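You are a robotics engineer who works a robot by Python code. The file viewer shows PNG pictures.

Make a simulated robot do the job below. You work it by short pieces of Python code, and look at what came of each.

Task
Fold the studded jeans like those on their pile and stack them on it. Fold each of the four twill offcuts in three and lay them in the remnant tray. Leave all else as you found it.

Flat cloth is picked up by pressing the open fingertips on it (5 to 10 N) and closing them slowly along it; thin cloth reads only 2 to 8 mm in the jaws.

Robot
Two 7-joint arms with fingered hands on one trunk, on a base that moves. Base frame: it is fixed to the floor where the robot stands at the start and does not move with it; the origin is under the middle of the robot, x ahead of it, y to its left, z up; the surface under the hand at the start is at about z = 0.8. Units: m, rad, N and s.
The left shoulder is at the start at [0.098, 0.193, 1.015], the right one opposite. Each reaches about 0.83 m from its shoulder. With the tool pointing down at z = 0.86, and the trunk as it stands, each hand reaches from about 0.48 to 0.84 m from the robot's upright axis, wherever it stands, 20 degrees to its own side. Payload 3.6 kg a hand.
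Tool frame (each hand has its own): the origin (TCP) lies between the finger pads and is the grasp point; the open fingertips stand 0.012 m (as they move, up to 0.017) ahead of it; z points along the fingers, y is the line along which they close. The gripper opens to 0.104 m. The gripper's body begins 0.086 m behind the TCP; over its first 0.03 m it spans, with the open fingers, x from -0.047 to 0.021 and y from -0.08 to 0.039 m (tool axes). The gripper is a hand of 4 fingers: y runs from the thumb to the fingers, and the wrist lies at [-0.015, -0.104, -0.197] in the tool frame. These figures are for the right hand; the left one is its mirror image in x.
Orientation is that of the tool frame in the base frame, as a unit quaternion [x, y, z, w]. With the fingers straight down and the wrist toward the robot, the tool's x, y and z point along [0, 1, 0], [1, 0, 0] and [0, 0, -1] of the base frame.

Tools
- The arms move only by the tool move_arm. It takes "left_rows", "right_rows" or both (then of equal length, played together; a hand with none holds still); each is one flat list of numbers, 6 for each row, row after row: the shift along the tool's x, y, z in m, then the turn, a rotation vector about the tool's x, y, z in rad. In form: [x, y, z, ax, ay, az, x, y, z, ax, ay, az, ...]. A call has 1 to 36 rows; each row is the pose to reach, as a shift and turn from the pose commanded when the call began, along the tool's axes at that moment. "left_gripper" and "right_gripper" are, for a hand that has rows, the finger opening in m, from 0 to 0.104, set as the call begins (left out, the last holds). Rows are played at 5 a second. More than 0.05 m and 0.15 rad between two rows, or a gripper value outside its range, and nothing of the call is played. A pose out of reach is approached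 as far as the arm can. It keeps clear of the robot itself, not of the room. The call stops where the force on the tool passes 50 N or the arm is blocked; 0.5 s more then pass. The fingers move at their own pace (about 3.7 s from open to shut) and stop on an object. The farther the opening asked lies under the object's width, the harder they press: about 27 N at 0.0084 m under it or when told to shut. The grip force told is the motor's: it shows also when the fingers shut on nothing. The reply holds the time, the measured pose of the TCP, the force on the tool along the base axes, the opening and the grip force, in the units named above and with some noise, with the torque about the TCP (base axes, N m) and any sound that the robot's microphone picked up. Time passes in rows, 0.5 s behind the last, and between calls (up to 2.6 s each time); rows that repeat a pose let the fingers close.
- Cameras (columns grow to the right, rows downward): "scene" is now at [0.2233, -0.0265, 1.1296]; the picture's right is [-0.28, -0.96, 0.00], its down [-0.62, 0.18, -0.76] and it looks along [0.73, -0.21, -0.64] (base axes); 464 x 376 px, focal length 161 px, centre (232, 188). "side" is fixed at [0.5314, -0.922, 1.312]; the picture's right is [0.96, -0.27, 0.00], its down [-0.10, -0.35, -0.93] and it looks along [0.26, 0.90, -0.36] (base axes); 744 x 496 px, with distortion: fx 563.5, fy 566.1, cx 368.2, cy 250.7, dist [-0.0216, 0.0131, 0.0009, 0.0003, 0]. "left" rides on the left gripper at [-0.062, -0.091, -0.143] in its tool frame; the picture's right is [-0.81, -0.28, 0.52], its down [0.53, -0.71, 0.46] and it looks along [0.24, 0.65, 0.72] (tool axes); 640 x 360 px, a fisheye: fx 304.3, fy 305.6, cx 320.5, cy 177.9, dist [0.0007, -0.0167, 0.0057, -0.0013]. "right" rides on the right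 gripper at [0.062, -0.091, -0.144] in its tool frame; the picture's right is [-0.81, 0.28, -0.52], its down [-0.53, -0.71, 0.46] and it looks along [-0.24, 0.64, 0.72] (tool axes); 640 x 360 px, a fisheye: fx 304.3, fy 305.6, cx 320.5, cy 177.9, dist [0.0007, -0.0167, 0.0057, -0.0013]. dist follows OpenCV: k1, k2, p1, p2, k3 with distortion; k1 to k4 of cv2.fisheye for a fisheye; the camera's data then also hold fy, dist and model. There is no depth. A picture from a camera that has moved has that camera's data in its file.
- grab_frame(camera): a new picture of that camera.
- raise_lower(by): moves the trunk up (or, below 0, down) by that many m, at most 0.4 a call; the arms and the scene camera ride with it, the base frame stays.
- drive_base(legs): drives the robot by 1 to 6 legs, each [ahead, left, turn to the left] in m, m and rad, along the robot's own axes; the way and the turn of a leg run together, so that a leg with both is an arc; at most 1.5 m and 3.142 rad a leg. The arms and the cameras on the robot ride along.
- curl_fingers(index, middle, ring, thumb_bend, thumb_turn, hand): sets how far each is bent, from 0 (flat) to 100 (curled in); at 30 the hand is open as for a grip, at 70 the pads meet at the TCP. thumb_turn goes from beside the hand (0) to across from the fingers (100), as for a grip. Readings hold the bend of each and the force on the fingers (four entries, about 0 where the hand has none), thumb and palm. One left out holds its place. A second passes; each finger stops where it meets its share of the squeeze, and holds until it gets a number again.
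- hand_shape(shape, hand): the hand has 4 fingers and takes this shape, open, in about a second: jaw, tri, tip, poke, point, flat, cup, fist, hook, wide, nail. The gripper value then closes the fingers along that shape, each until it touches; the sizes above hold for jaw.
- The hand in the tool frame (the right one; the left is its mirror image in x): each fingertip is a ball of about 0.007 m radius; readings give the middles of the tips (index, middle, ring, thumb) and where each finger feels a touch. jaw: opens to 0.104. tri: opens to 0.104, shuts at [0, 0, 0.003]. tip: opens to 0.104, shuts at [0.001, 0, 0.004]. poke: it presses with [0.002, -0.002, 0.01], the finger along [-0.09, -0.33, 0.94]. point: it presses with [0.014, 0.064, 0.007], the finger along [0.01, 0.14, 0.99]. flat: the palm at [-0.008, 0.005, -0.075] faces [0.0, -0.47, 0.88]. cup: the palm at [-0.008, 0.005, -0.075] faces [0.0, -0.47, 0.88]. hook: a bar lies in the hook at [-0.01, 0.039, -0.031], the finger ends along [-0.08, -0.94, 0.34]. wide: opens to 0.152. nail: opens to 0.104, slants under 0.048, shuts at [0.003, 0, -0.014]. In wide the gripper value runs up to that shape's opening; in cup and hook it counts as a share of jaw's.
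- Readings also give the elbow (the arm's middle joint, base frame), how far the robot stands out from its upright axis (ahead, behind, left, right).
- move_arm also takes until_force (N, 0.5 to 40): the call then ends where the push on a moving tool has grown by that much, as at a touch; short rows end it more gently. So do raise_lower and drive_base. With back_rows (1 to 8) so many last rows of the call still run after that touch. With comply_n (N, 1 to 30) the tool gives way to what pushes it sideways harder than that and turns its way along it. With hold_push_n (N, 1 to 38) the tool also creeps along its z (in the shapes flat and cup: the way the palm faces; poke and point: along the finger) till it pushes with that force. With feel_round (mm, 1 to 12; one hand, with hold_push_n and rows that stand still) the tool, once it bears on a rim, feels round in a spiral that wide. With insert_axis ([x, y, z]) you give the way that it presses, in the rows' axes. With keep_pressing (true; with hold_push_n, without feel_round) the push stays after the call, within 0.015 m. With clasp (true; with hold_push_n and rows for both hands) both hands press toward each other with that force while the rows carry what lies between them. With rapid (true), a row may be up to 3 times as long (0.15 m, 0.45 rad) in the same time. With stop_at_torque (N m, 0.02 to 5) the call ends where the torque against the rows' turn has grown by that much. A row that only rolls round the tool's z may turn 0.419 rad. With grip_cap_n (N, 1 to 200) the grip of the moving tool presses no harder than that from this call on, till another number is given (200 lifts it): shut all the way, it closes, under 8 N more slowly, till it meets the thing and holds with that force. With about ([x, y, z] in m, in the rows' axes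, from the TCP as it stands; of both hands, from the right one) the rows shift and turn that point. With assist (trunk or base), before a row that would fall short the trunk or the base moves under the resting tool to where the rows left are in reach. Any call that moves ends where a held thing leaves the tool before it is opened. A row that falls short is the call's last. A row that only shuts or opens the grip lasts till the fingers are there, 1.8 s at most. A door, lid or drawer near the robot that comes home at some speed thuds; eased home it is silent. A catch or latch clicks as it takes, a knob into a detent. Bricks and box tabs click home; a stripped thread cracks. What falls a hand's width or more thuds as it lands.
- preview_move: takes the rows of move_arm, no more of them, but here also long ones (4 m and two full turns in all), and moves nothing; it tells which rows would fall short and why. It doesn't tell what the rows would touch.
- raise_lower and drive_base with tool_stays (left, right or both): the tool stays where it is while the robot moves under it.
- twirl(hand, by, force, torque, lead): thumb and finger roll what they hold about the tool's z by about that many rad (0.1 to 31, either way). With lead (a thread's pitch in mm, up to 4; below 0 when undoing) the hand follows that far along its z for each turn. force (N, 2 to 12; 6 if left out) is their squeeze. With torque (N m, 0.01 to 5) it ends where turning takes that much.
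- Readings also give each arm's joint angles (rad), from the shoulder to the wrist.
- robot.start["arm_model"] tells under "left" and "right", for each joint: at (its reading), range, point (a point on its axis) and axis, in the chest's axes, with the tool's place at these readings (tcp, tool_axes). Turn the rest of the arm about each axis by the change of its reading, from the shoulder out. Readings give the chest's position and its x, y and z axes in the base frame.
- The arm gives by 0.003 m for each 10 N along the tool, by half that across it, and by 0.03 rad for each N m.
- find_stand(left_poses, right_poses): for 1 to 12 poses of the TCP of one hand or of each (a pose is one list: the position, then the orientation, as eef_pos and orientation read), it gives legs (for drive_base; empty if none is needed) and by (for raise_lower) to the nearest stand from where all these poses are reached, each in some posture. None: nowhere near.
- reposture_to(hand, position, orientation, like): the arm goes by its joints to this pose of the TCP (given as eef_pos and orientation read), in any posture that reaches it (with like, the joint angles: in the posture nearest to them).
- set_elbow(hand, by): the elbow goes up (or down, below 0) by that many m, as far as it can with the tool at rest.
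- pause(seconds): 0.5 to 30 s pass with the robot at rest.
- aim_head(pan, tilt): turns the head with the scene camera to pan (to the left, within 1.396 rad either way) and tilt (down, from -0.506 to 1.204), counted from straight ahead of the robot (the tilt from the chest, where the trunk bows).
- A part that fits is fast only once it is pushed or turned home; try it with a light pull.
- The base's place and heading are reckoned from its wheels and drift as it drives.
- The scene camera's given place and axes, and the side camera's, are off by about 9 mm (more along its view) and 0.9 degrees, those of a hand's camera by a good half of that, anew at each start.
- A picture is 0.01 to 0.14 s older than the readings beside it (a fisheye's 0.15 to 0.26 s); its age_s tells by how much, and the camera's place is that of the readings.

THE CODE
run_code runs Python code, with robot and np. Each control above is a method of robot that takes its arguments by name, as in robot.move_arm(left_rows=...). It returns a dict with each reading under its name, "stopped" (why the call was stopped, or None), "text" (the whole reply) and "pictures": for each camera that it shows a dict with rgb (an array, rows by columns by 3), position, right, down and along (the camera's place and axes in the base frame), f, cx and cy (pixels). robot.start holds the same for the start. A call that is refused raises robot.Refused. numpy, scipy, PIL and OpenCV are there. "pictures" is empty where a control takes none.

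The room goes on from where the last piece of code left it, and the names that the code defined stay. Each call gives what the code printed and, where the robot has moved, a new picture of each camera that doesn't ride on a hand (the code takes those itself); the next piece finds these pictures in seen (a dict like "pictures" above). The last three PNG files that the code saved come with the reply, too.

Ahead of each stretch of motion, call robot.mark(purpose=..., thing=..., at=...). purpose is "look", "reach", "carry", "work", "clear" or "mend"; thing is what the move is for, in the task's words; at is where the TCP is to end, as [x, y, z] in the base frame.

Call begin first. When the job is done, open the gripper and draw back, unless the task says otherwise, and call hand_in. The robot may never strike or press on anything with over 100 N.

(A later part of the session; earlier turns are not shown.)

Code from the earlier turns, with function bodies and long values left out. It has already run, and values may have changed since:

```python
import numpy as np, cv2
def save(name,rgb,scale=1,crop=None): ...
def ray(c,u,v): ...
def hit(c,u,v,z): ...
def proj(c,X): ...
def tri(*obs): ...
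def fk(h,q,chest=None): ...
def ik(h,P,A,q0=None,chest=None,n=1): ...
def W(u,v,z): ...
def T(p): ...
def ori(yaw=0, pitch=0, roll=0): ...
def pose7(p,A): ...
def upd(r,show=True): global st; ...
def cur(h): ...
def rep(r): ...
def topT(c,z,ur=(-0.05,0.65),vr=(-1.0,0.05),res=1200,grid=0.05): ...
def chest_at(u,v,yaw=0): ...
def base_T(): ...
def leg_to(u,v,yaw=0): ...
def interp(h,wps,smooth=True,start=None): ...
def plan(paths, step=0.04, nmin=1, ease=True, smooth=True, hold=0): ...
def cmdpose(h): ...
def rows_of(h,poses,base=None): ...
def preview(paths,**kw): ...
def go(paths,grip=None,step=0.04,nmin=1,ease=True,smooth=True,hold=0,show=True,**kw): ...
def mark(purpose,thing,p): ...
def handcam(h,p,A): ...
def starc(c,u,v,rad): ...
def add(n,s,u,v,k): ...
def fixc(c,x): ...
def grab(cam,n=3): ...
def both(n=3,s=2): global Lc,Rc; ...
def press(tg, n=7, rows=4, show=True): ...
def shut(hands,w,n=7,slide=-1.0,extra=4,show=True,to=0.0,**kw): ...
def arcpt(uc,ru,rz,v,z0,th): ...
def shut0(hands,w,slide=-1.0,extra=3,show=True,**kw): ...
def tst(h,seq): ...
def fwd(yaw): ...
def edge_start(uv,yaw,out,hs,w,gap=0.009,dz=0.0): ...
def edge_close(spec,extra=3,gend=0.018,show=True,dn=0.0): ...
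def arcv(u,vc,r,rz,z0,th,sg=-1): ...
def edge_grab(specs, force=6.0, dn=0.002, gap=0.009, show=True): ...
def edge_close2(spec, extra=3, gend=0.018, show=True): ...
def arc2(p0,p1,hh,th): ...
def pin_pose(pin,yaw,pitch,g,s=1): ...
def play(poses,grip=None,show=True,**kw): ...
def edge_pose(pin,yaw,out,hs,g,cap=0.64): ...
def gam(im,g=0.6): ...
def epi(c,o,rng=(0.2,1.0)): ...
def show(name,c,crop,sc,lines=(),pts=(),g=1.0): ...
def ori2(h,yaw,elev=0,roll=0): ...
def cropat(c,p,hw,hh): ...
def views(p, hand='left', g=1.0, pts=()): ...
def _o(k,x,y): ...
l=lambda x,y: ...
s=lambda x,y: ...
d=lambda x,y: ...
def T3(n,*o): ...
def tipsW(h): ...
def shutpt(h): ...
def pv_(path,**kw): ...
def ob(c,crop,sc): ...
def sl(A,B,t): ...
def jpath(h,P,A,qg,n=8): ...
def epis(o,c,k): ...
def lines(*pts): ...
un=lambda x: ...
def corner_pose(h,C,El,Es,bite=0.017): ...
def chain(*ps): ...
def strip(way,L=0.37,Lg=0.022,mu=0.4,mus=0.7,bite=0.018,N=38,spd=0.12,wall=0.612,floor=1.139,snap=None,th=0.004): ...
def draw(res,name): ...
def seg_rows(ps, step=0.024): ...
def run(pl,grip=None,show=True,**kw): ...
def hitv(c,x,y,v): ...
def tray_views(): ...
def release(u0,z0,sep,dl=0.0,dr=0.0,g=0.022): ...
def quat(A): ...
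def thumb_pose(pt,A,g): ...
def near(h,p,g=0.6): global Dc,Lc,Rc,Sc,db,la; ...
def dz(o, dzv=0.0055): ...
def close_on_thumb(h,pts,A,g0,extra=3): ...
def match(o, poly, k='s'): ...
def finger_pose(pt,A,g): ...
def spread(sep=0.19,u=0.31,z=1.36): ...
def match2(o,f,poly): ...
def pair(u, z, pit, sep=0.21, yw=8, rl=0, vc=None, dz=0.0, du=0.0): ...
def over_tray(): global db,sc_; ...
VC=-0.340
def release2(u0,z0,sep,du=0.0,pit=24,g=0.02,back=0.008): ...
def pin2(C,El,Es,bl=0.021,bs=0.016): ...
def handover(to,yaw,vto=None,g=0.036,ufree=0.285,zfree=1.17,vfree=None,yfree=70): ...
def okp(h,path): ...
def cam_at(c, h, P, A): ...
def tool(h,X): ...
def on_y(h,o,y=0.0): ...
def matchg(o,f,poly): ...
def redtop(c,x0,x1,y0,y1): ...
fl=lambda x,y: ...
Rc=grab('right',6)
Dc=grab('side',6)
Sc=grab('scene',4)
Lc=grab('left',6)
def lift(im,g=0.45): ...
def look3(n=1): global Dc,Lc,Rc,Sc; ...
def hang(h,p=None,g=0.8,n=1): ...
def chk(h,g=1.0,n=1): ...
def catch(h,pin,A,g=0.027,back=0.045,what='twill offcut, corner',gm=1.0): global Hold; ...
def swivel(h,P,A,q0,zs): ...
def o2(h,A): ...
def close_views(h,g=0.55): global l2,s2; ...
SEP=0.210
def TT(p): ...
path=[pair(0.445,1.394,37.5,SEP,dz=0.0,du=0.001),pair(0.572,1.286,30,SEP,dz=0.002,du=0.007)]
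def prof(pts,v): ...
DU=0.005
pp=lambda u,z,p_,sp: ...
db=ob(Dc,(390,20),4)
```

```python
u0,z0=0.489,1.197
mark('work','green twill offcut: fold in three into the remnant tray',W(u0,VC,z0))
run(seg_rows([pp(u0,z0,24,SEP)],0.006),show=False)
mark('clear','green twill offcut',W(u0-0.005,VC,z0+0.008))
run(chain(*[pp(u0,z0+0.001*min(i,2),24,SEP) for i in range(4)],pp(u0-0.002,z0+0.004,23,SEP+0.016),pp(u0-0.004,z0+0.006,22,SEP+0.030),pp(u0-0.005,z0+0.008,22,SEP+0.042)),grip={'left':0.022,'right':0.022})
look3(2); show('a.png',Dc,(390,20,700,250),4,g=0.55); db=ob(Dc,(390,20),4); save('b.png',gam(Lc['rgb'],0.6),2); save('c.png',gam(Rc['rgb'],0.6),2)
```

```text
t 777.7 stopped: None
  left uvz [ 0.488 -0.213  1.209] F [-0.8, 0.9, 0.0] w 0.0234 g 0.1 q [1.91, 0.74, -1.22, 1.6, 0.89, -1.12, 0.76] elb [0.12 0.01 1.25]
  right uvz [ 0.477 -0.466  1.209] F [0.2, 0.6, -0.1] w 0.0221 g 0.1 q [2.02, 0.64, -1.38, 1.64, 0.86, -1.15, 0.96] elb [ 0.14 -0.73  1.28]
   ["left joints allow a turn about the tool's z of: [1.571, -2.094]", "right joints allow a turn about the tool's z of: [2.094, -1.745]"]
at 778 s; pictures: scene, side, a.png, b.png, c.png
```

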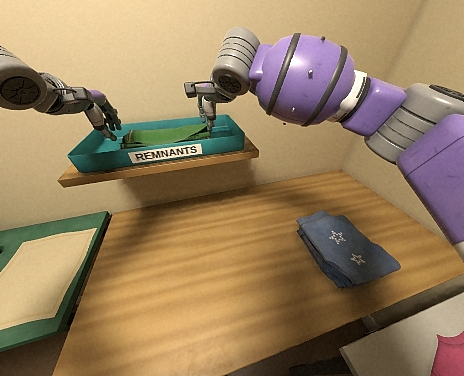

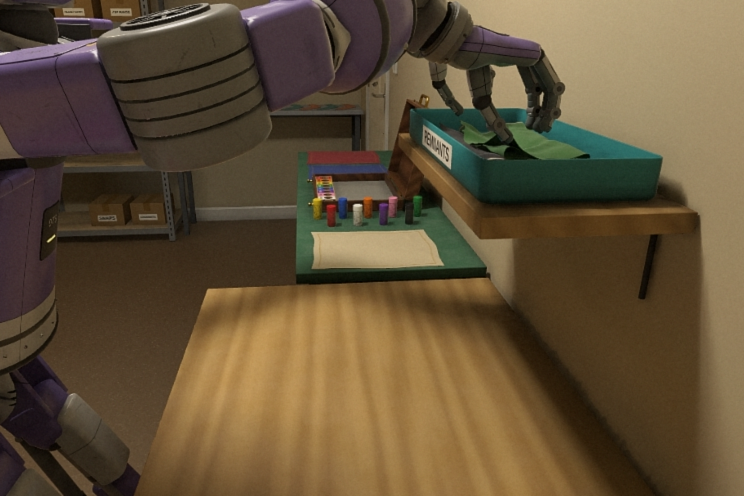

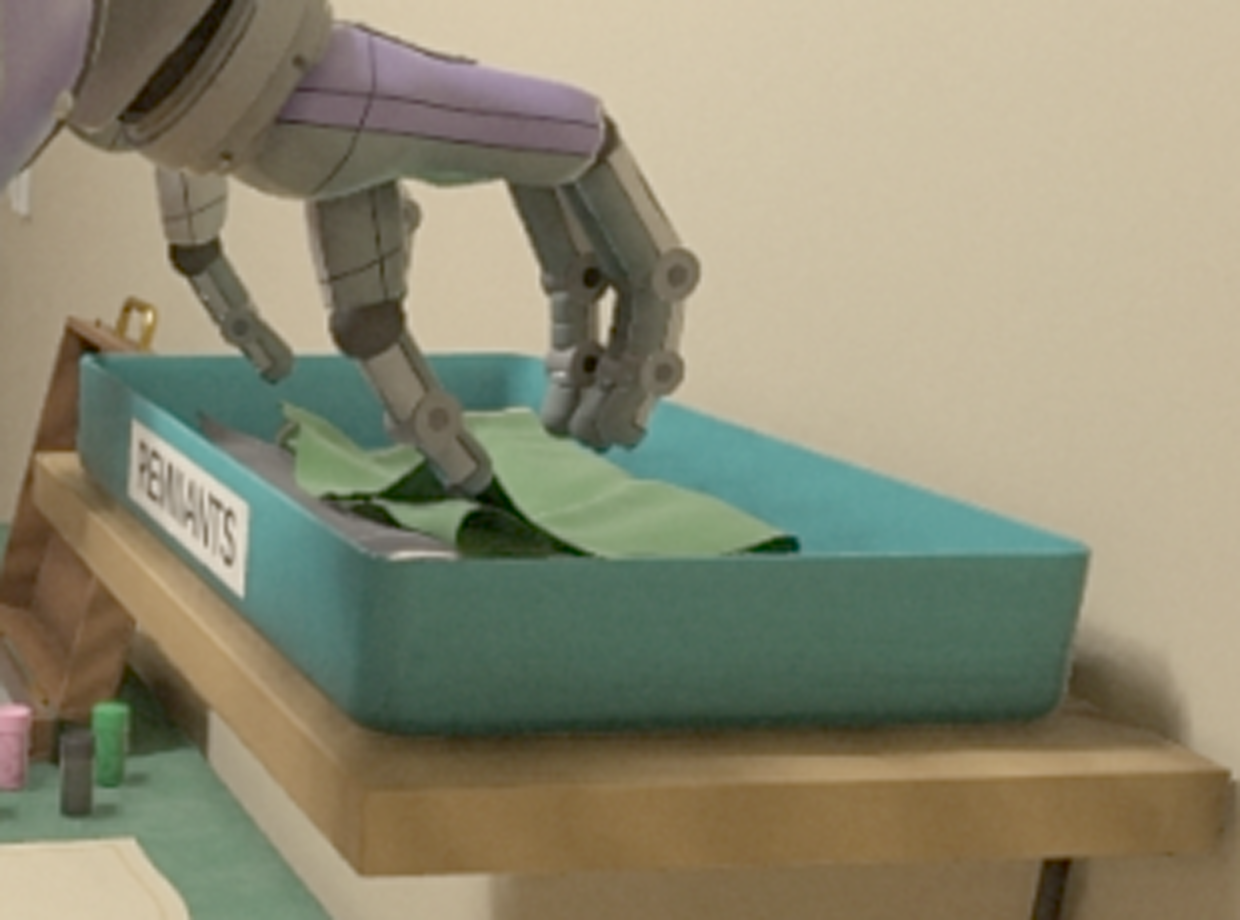

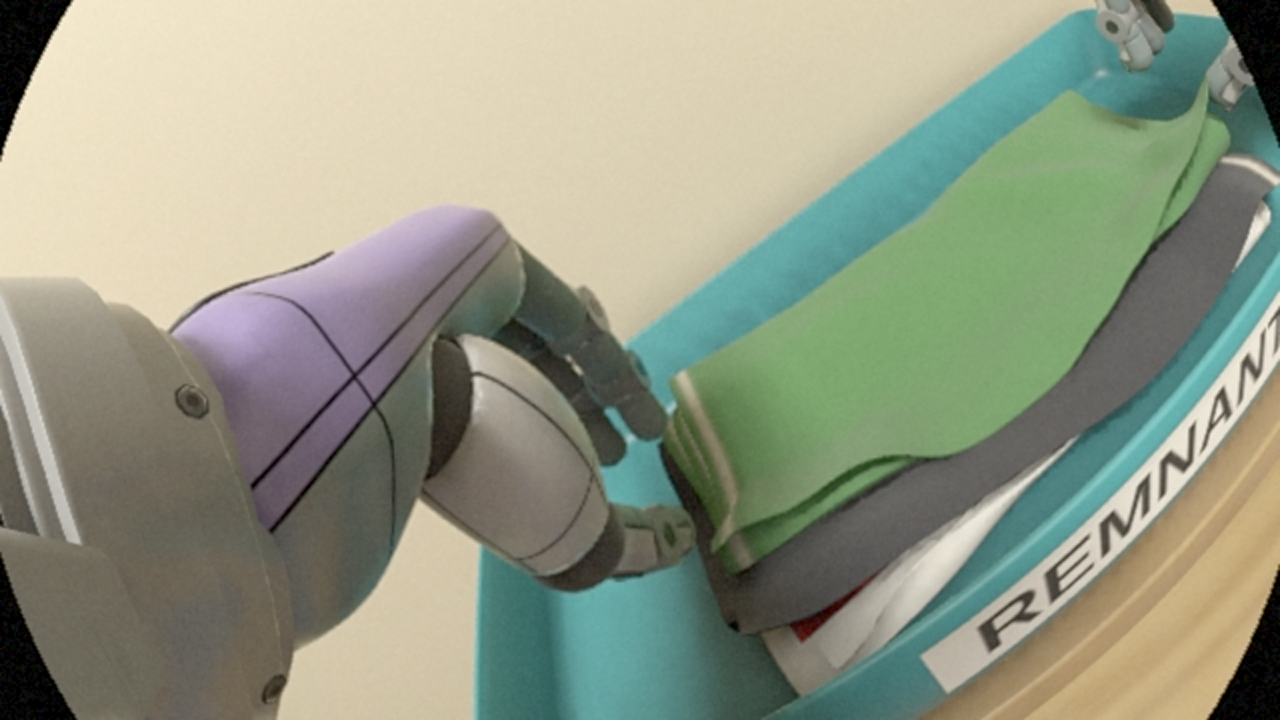

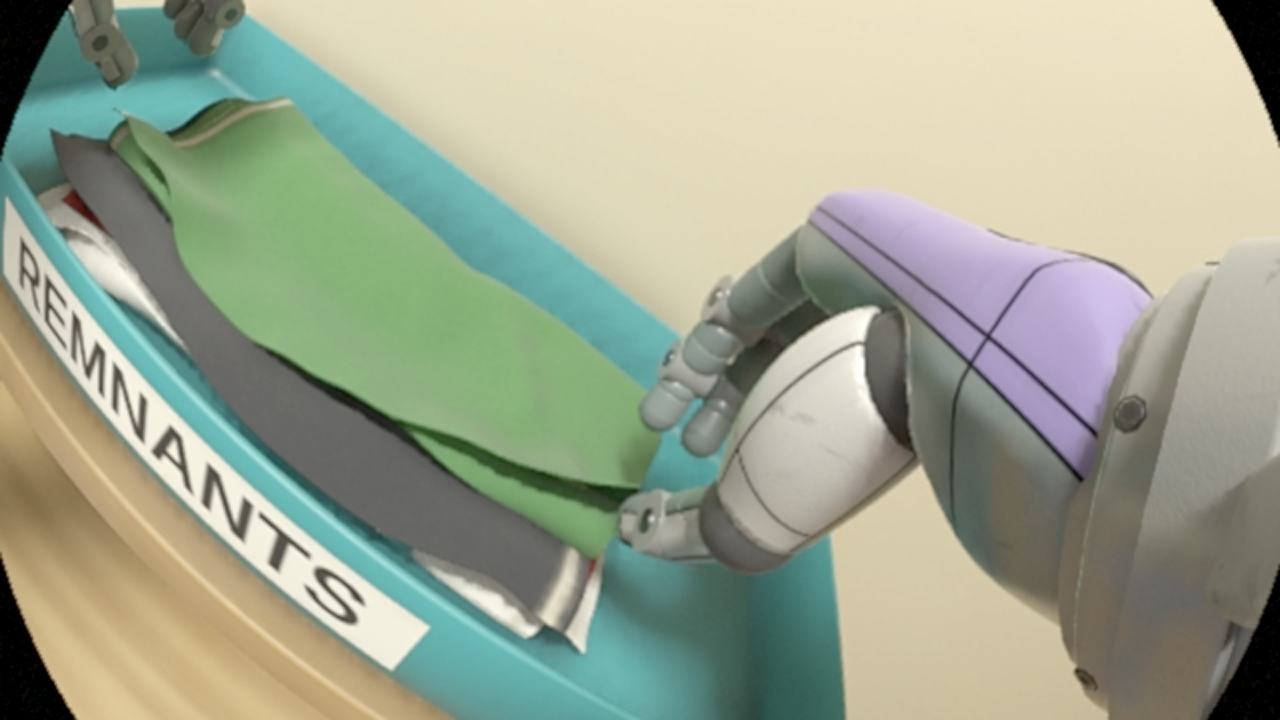

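```python
mark('clear','green twill offcut',W(0.43,VC,1.275))
go(chain(pp(u0-0.009,z0+0.011,22,SEP+0.068),pp(u0-0.013,z0+0.022,22,SEP+0.086),pp(0.46,1.25,24,SEP+0.09),pp(0.435,1.278,26,SEP+0.09)),step=0.018)
look3(2); show('a.png',Dc,(390,20,700,250),4,g=0.55); db=ob(Dc,(390,20),4); save('b.png',gam(Lc['rgb'],0.6),2); save('c.png',gam(Rc['rgb'],0.6),2)
```

```text
t 779.4 stopped: None
  left uvz [ 0.438 -0.19   1.281] F [-1.1, 1.4, 0.0] w 0.0234 g 0.0 q [1.99, 0.86, -1.12, 1.78, 0.97, -1.24, 0.76] elb [0.09 0.04 1.28]
  right uvz [ 0.428 -0.491  1.281] F [0.3, 0.6, -0.2] w 0.0221 g 0.0 q [2.14, 0.77, -1.31, 1.82, 0.95, -1.26, 0.96] elb [ 0.11 -0.76  1.31]
   ["left joints allow a turn about the tool's z of: [1.92, -2.443]", "right joints allow a turn about the tool's z of: [2.443, -2.269]"]
  err left [-0.     -0.0001  0.0002] 0.008
  err right [-0.0007 -0.0008 -0.    ] 0.006
at 779 s; pictures: scene, side, a.png, b.png, c.png
```

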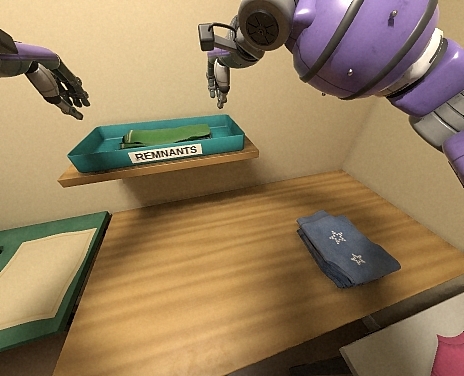

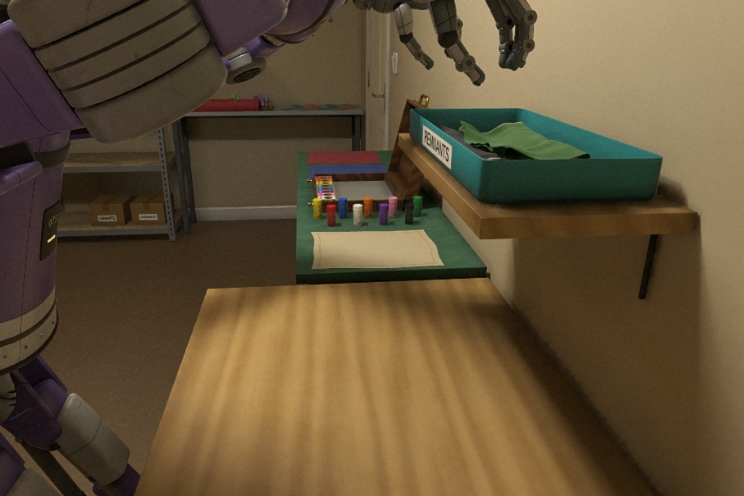

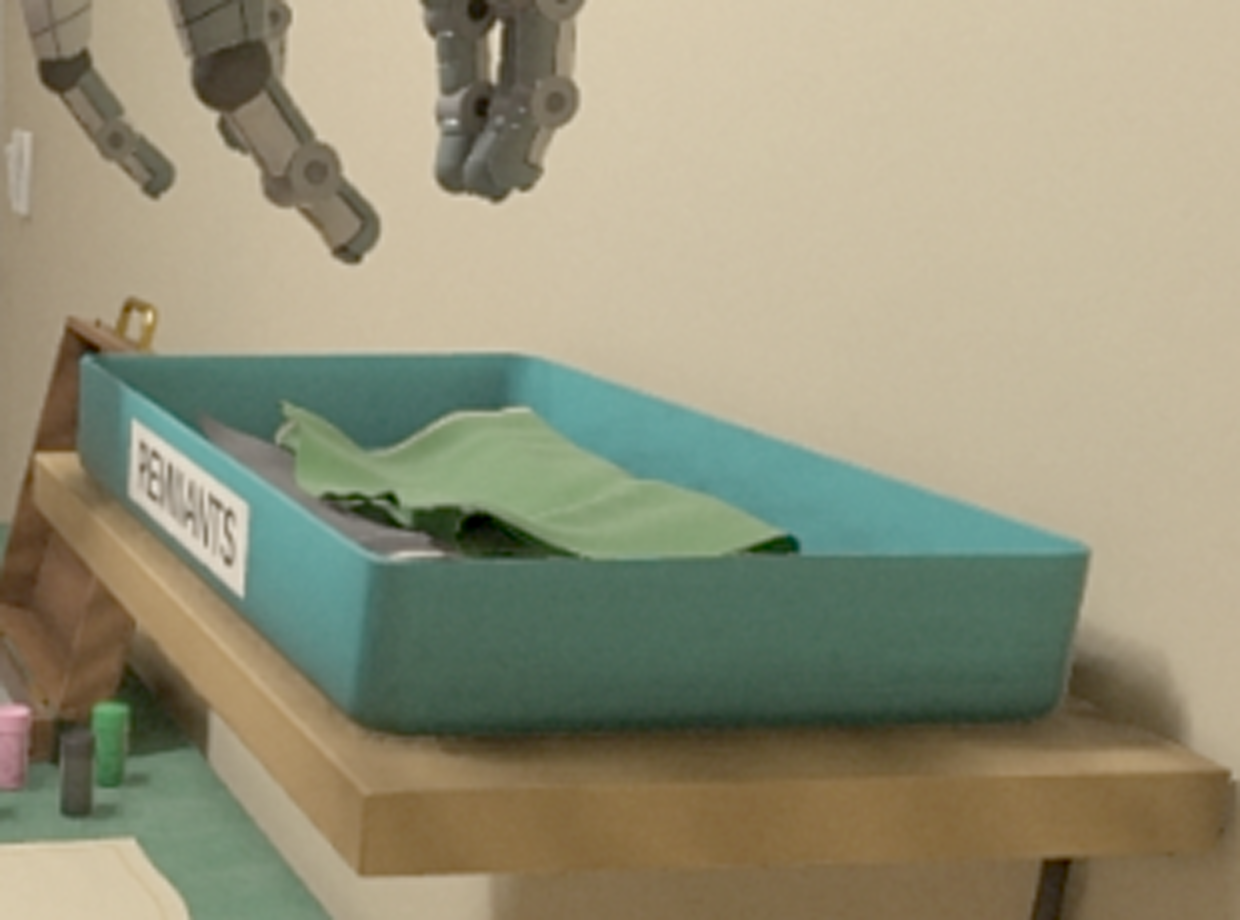

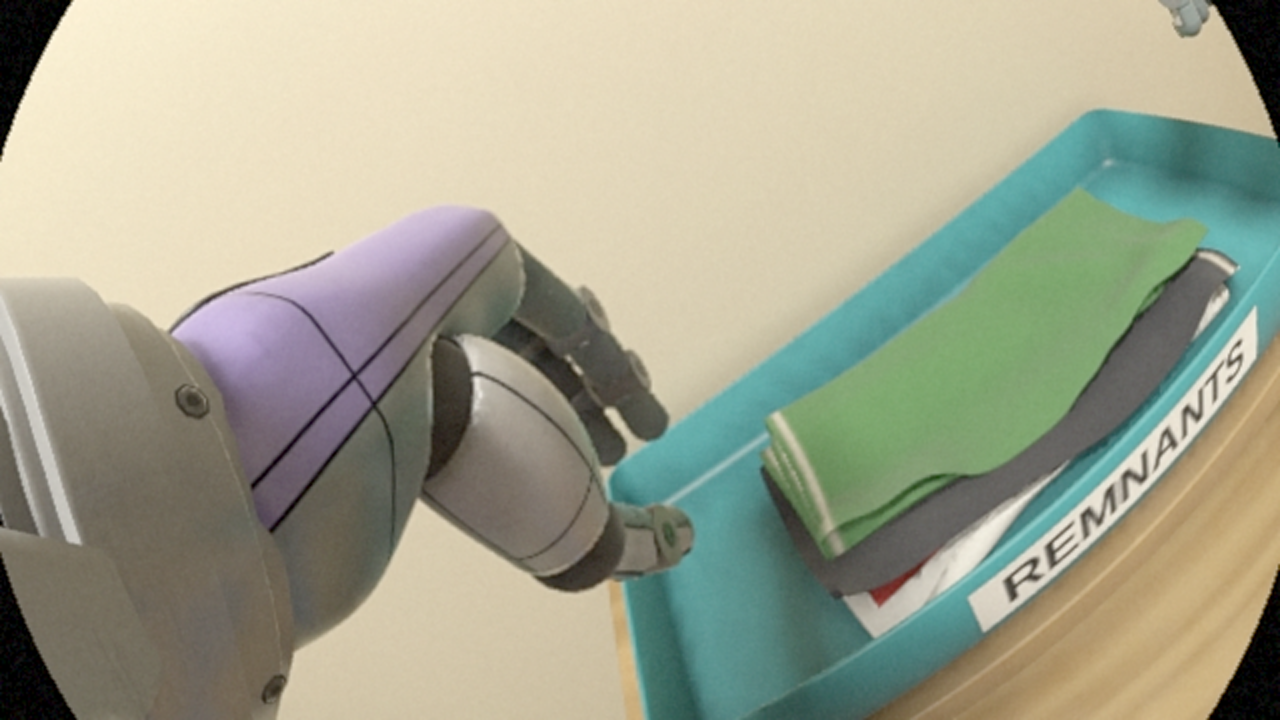

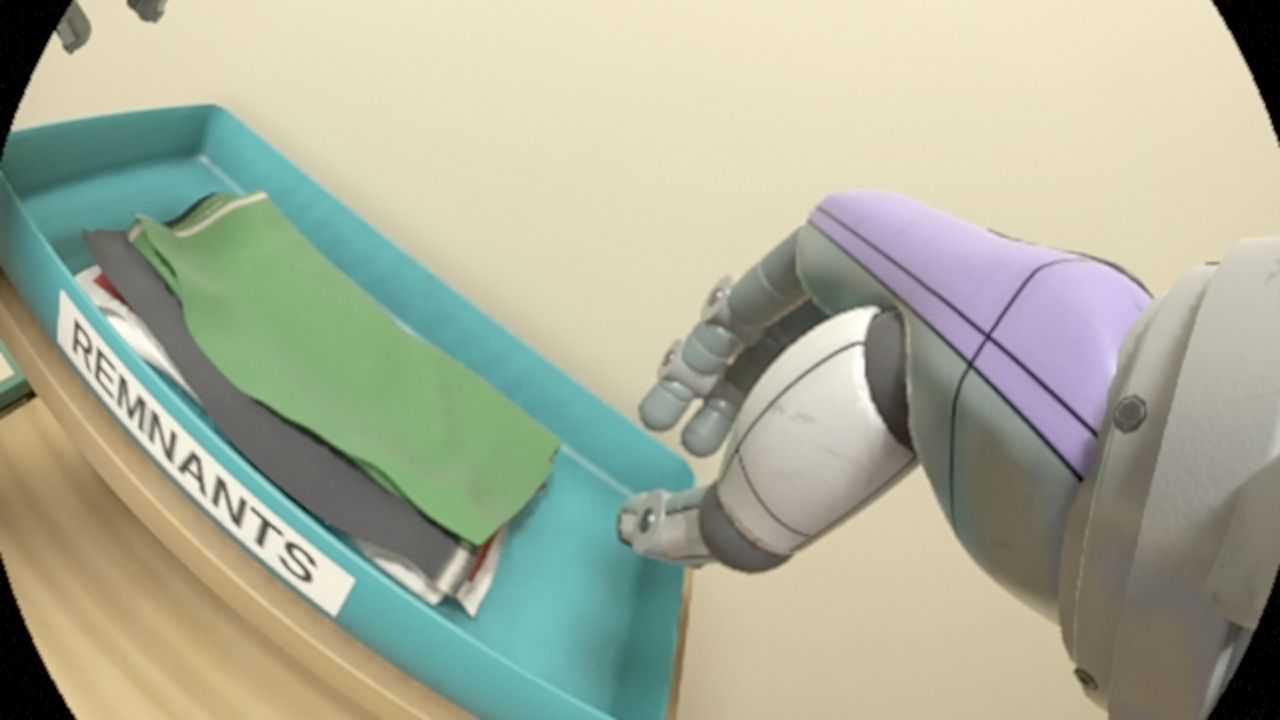

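```python
lb=ob(Lc,(0,0),2); rb=ob(Rc,(0,0),2)
T3('back-left',lb(775,412),rb(264,192),db(527,408))
T3('back-right',lb(1081,189),rb(560,442),db(797,540))
T3('front-left',lb(826,553),rb(131,214),db(282,403))
T3('front-right',lb(1207,228),rb(480,544),db(462,518))
DU=0.0
path=chain(pp(0.39,1.295,27,SEP+0.13),pp(0.31,1.295,28,SEP+0.19))
print(pv_(path,step=0.04))
```

```text
back-left [ 0.577 -0.231  1.177] [0.0017, 0.0032, 0.0023]
back-right [ 0.569 -0.478  1.172] [0.0017, 0.0022, 0.0013]
front-left [ 0.475 -0.216  1.175] [0.0053, 0.003, 0.0033]
front-right [ 0.462 -0.469  1.178] [0.0034, 0.0033, 0.0031]
(5, 'every row is in reach')
at 779 s; pictures: scene, side
```

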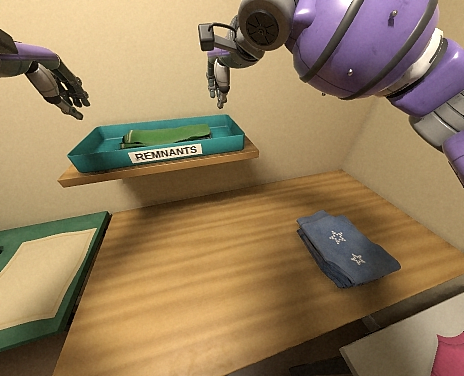

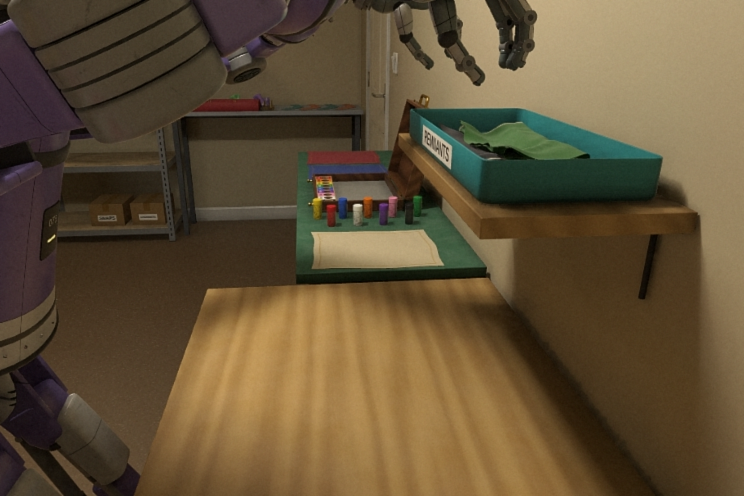

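```python
mark('clear','remnant tray',W(0.32,VC,1.295))
go(chain(pp(0.39,1.293,27,SEP+0.095),pp(0.32,1.295,28,SEP+0.10)),step=0.012,grip={'left':0.08,'right':0.08})
look3(2); save('a.png',gam(Sc['rgb'],0.7),3); save('b.png',gam(Lc['rgb'],0.6),2); save('c.png',gam(Rc['rgb'],0.6),2)
```

```text
t 782.0 stopped: None
  left uvz [ 0.318 -0.185  1.298] F [-1.1, 1.3, -0.1] w 0.08 g 0.0 q [2.05, 1.09, -1.04, 2.22, 1.08, -1.4, 0.96] elb [0.03 0.09 1.28]
  right uvz [ 0.319 -0.495  1.298] F [-0.3, 0.4, -0.1] w 0.0819 g 0.1 q [2.22, 0.93, -1.24, 2.23, 1.02, -1.45, 1.15] elb [ 0.07 -0.8   1.32]
   ["left joints allow a turn about the tool's z of: [3.665, -2.094]", "right joints allow a turn about the tool's z of: [2.094, -3.84]"]
  err left [-0.0005  0.     -0.0004] 0.005
  err right [ 0.0003  0.     -0.0003] 0.001
at 782 s; pictures: scene, side, a.png, b.png, c.png
```

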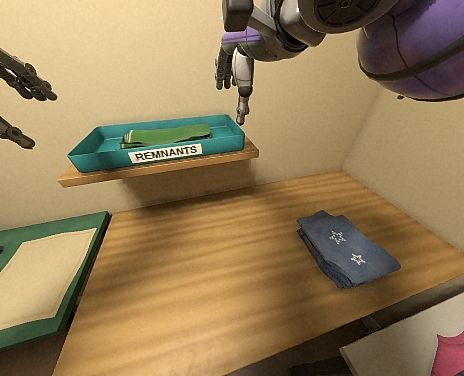

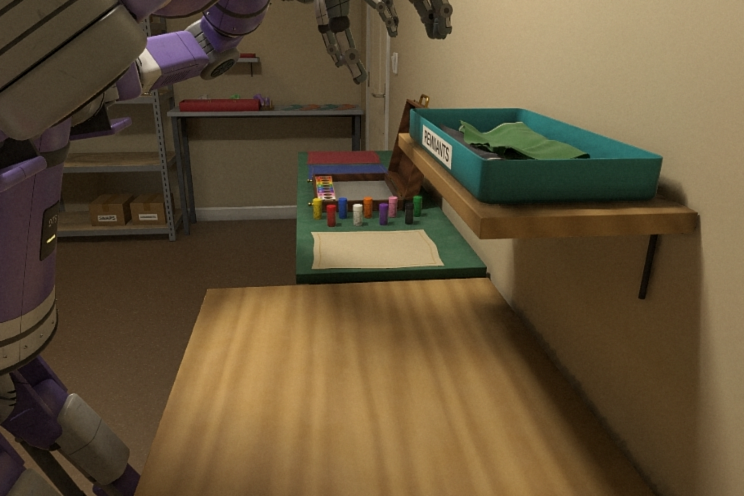

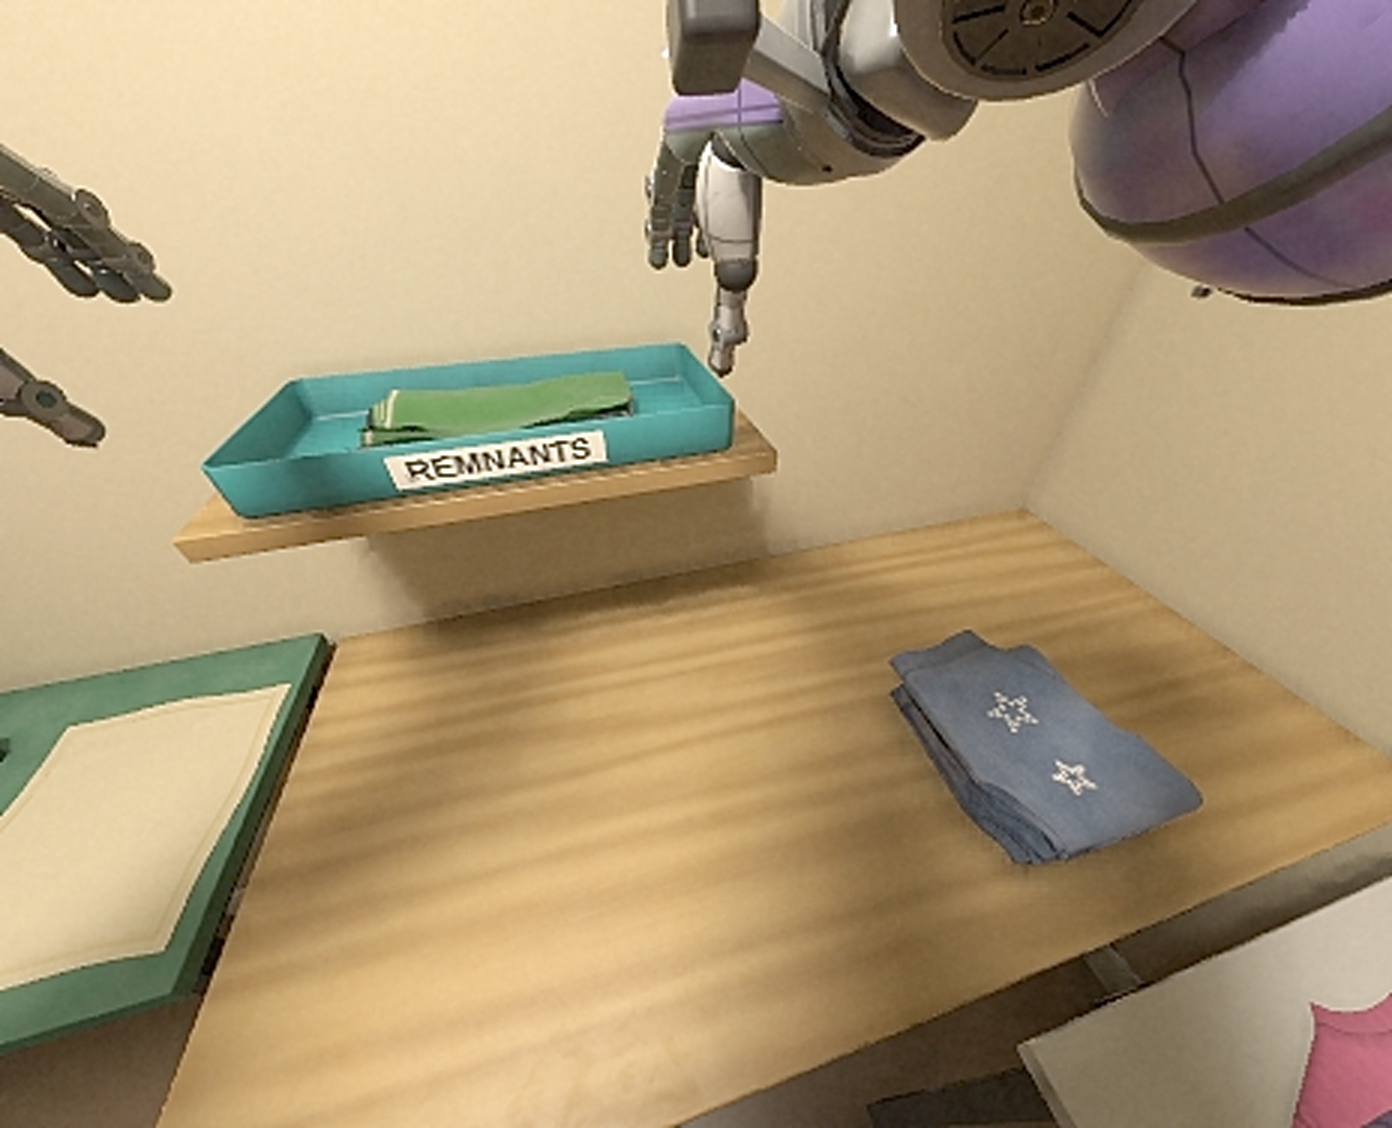

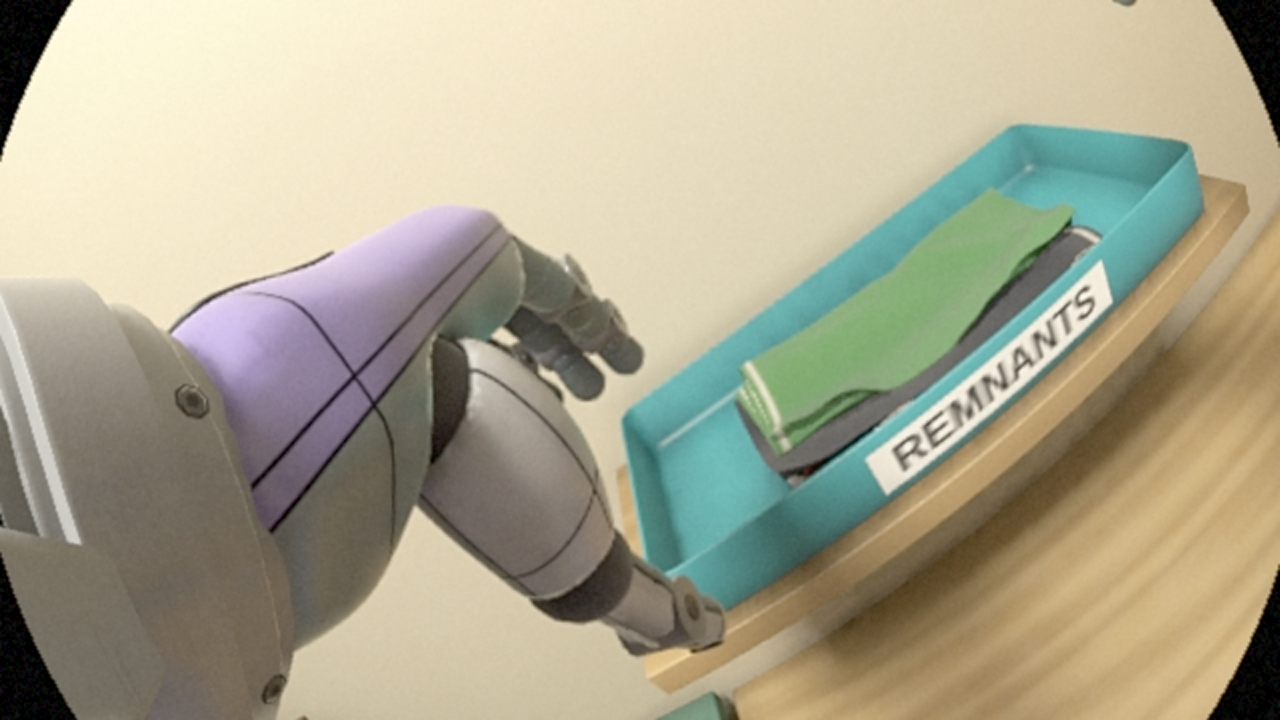

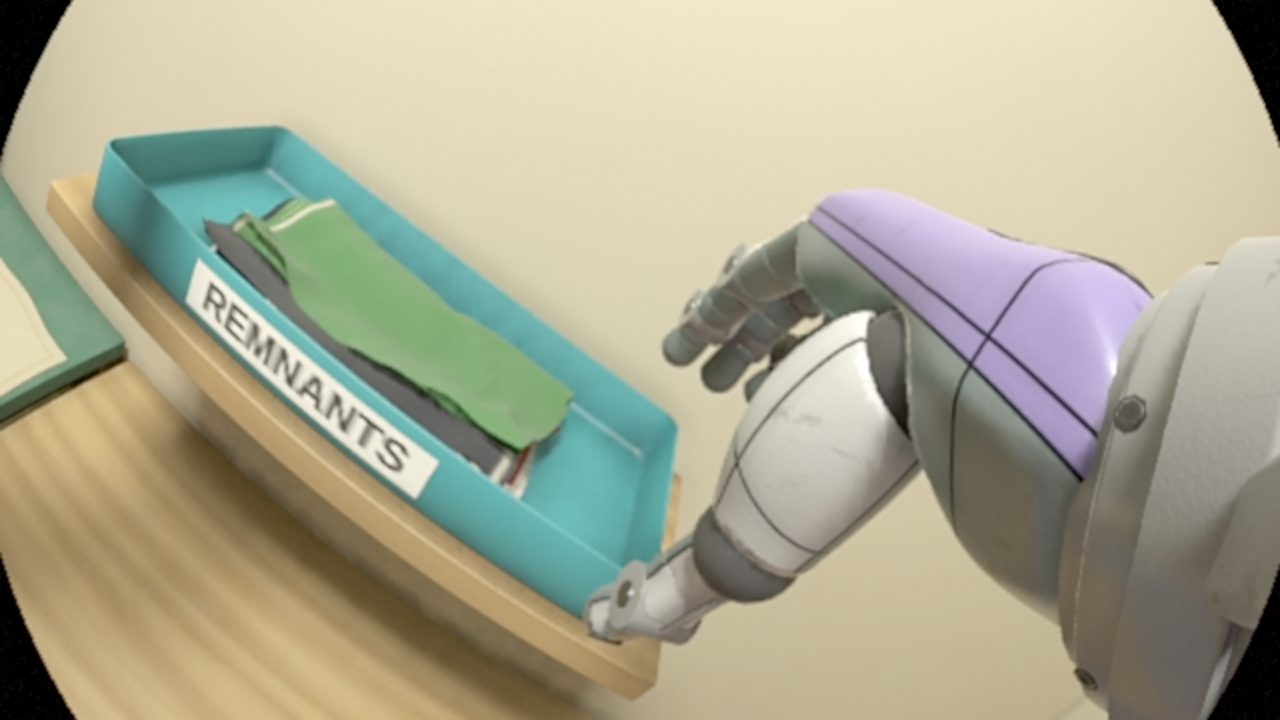

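Request:
hand_in()

```text
Handed in.
```

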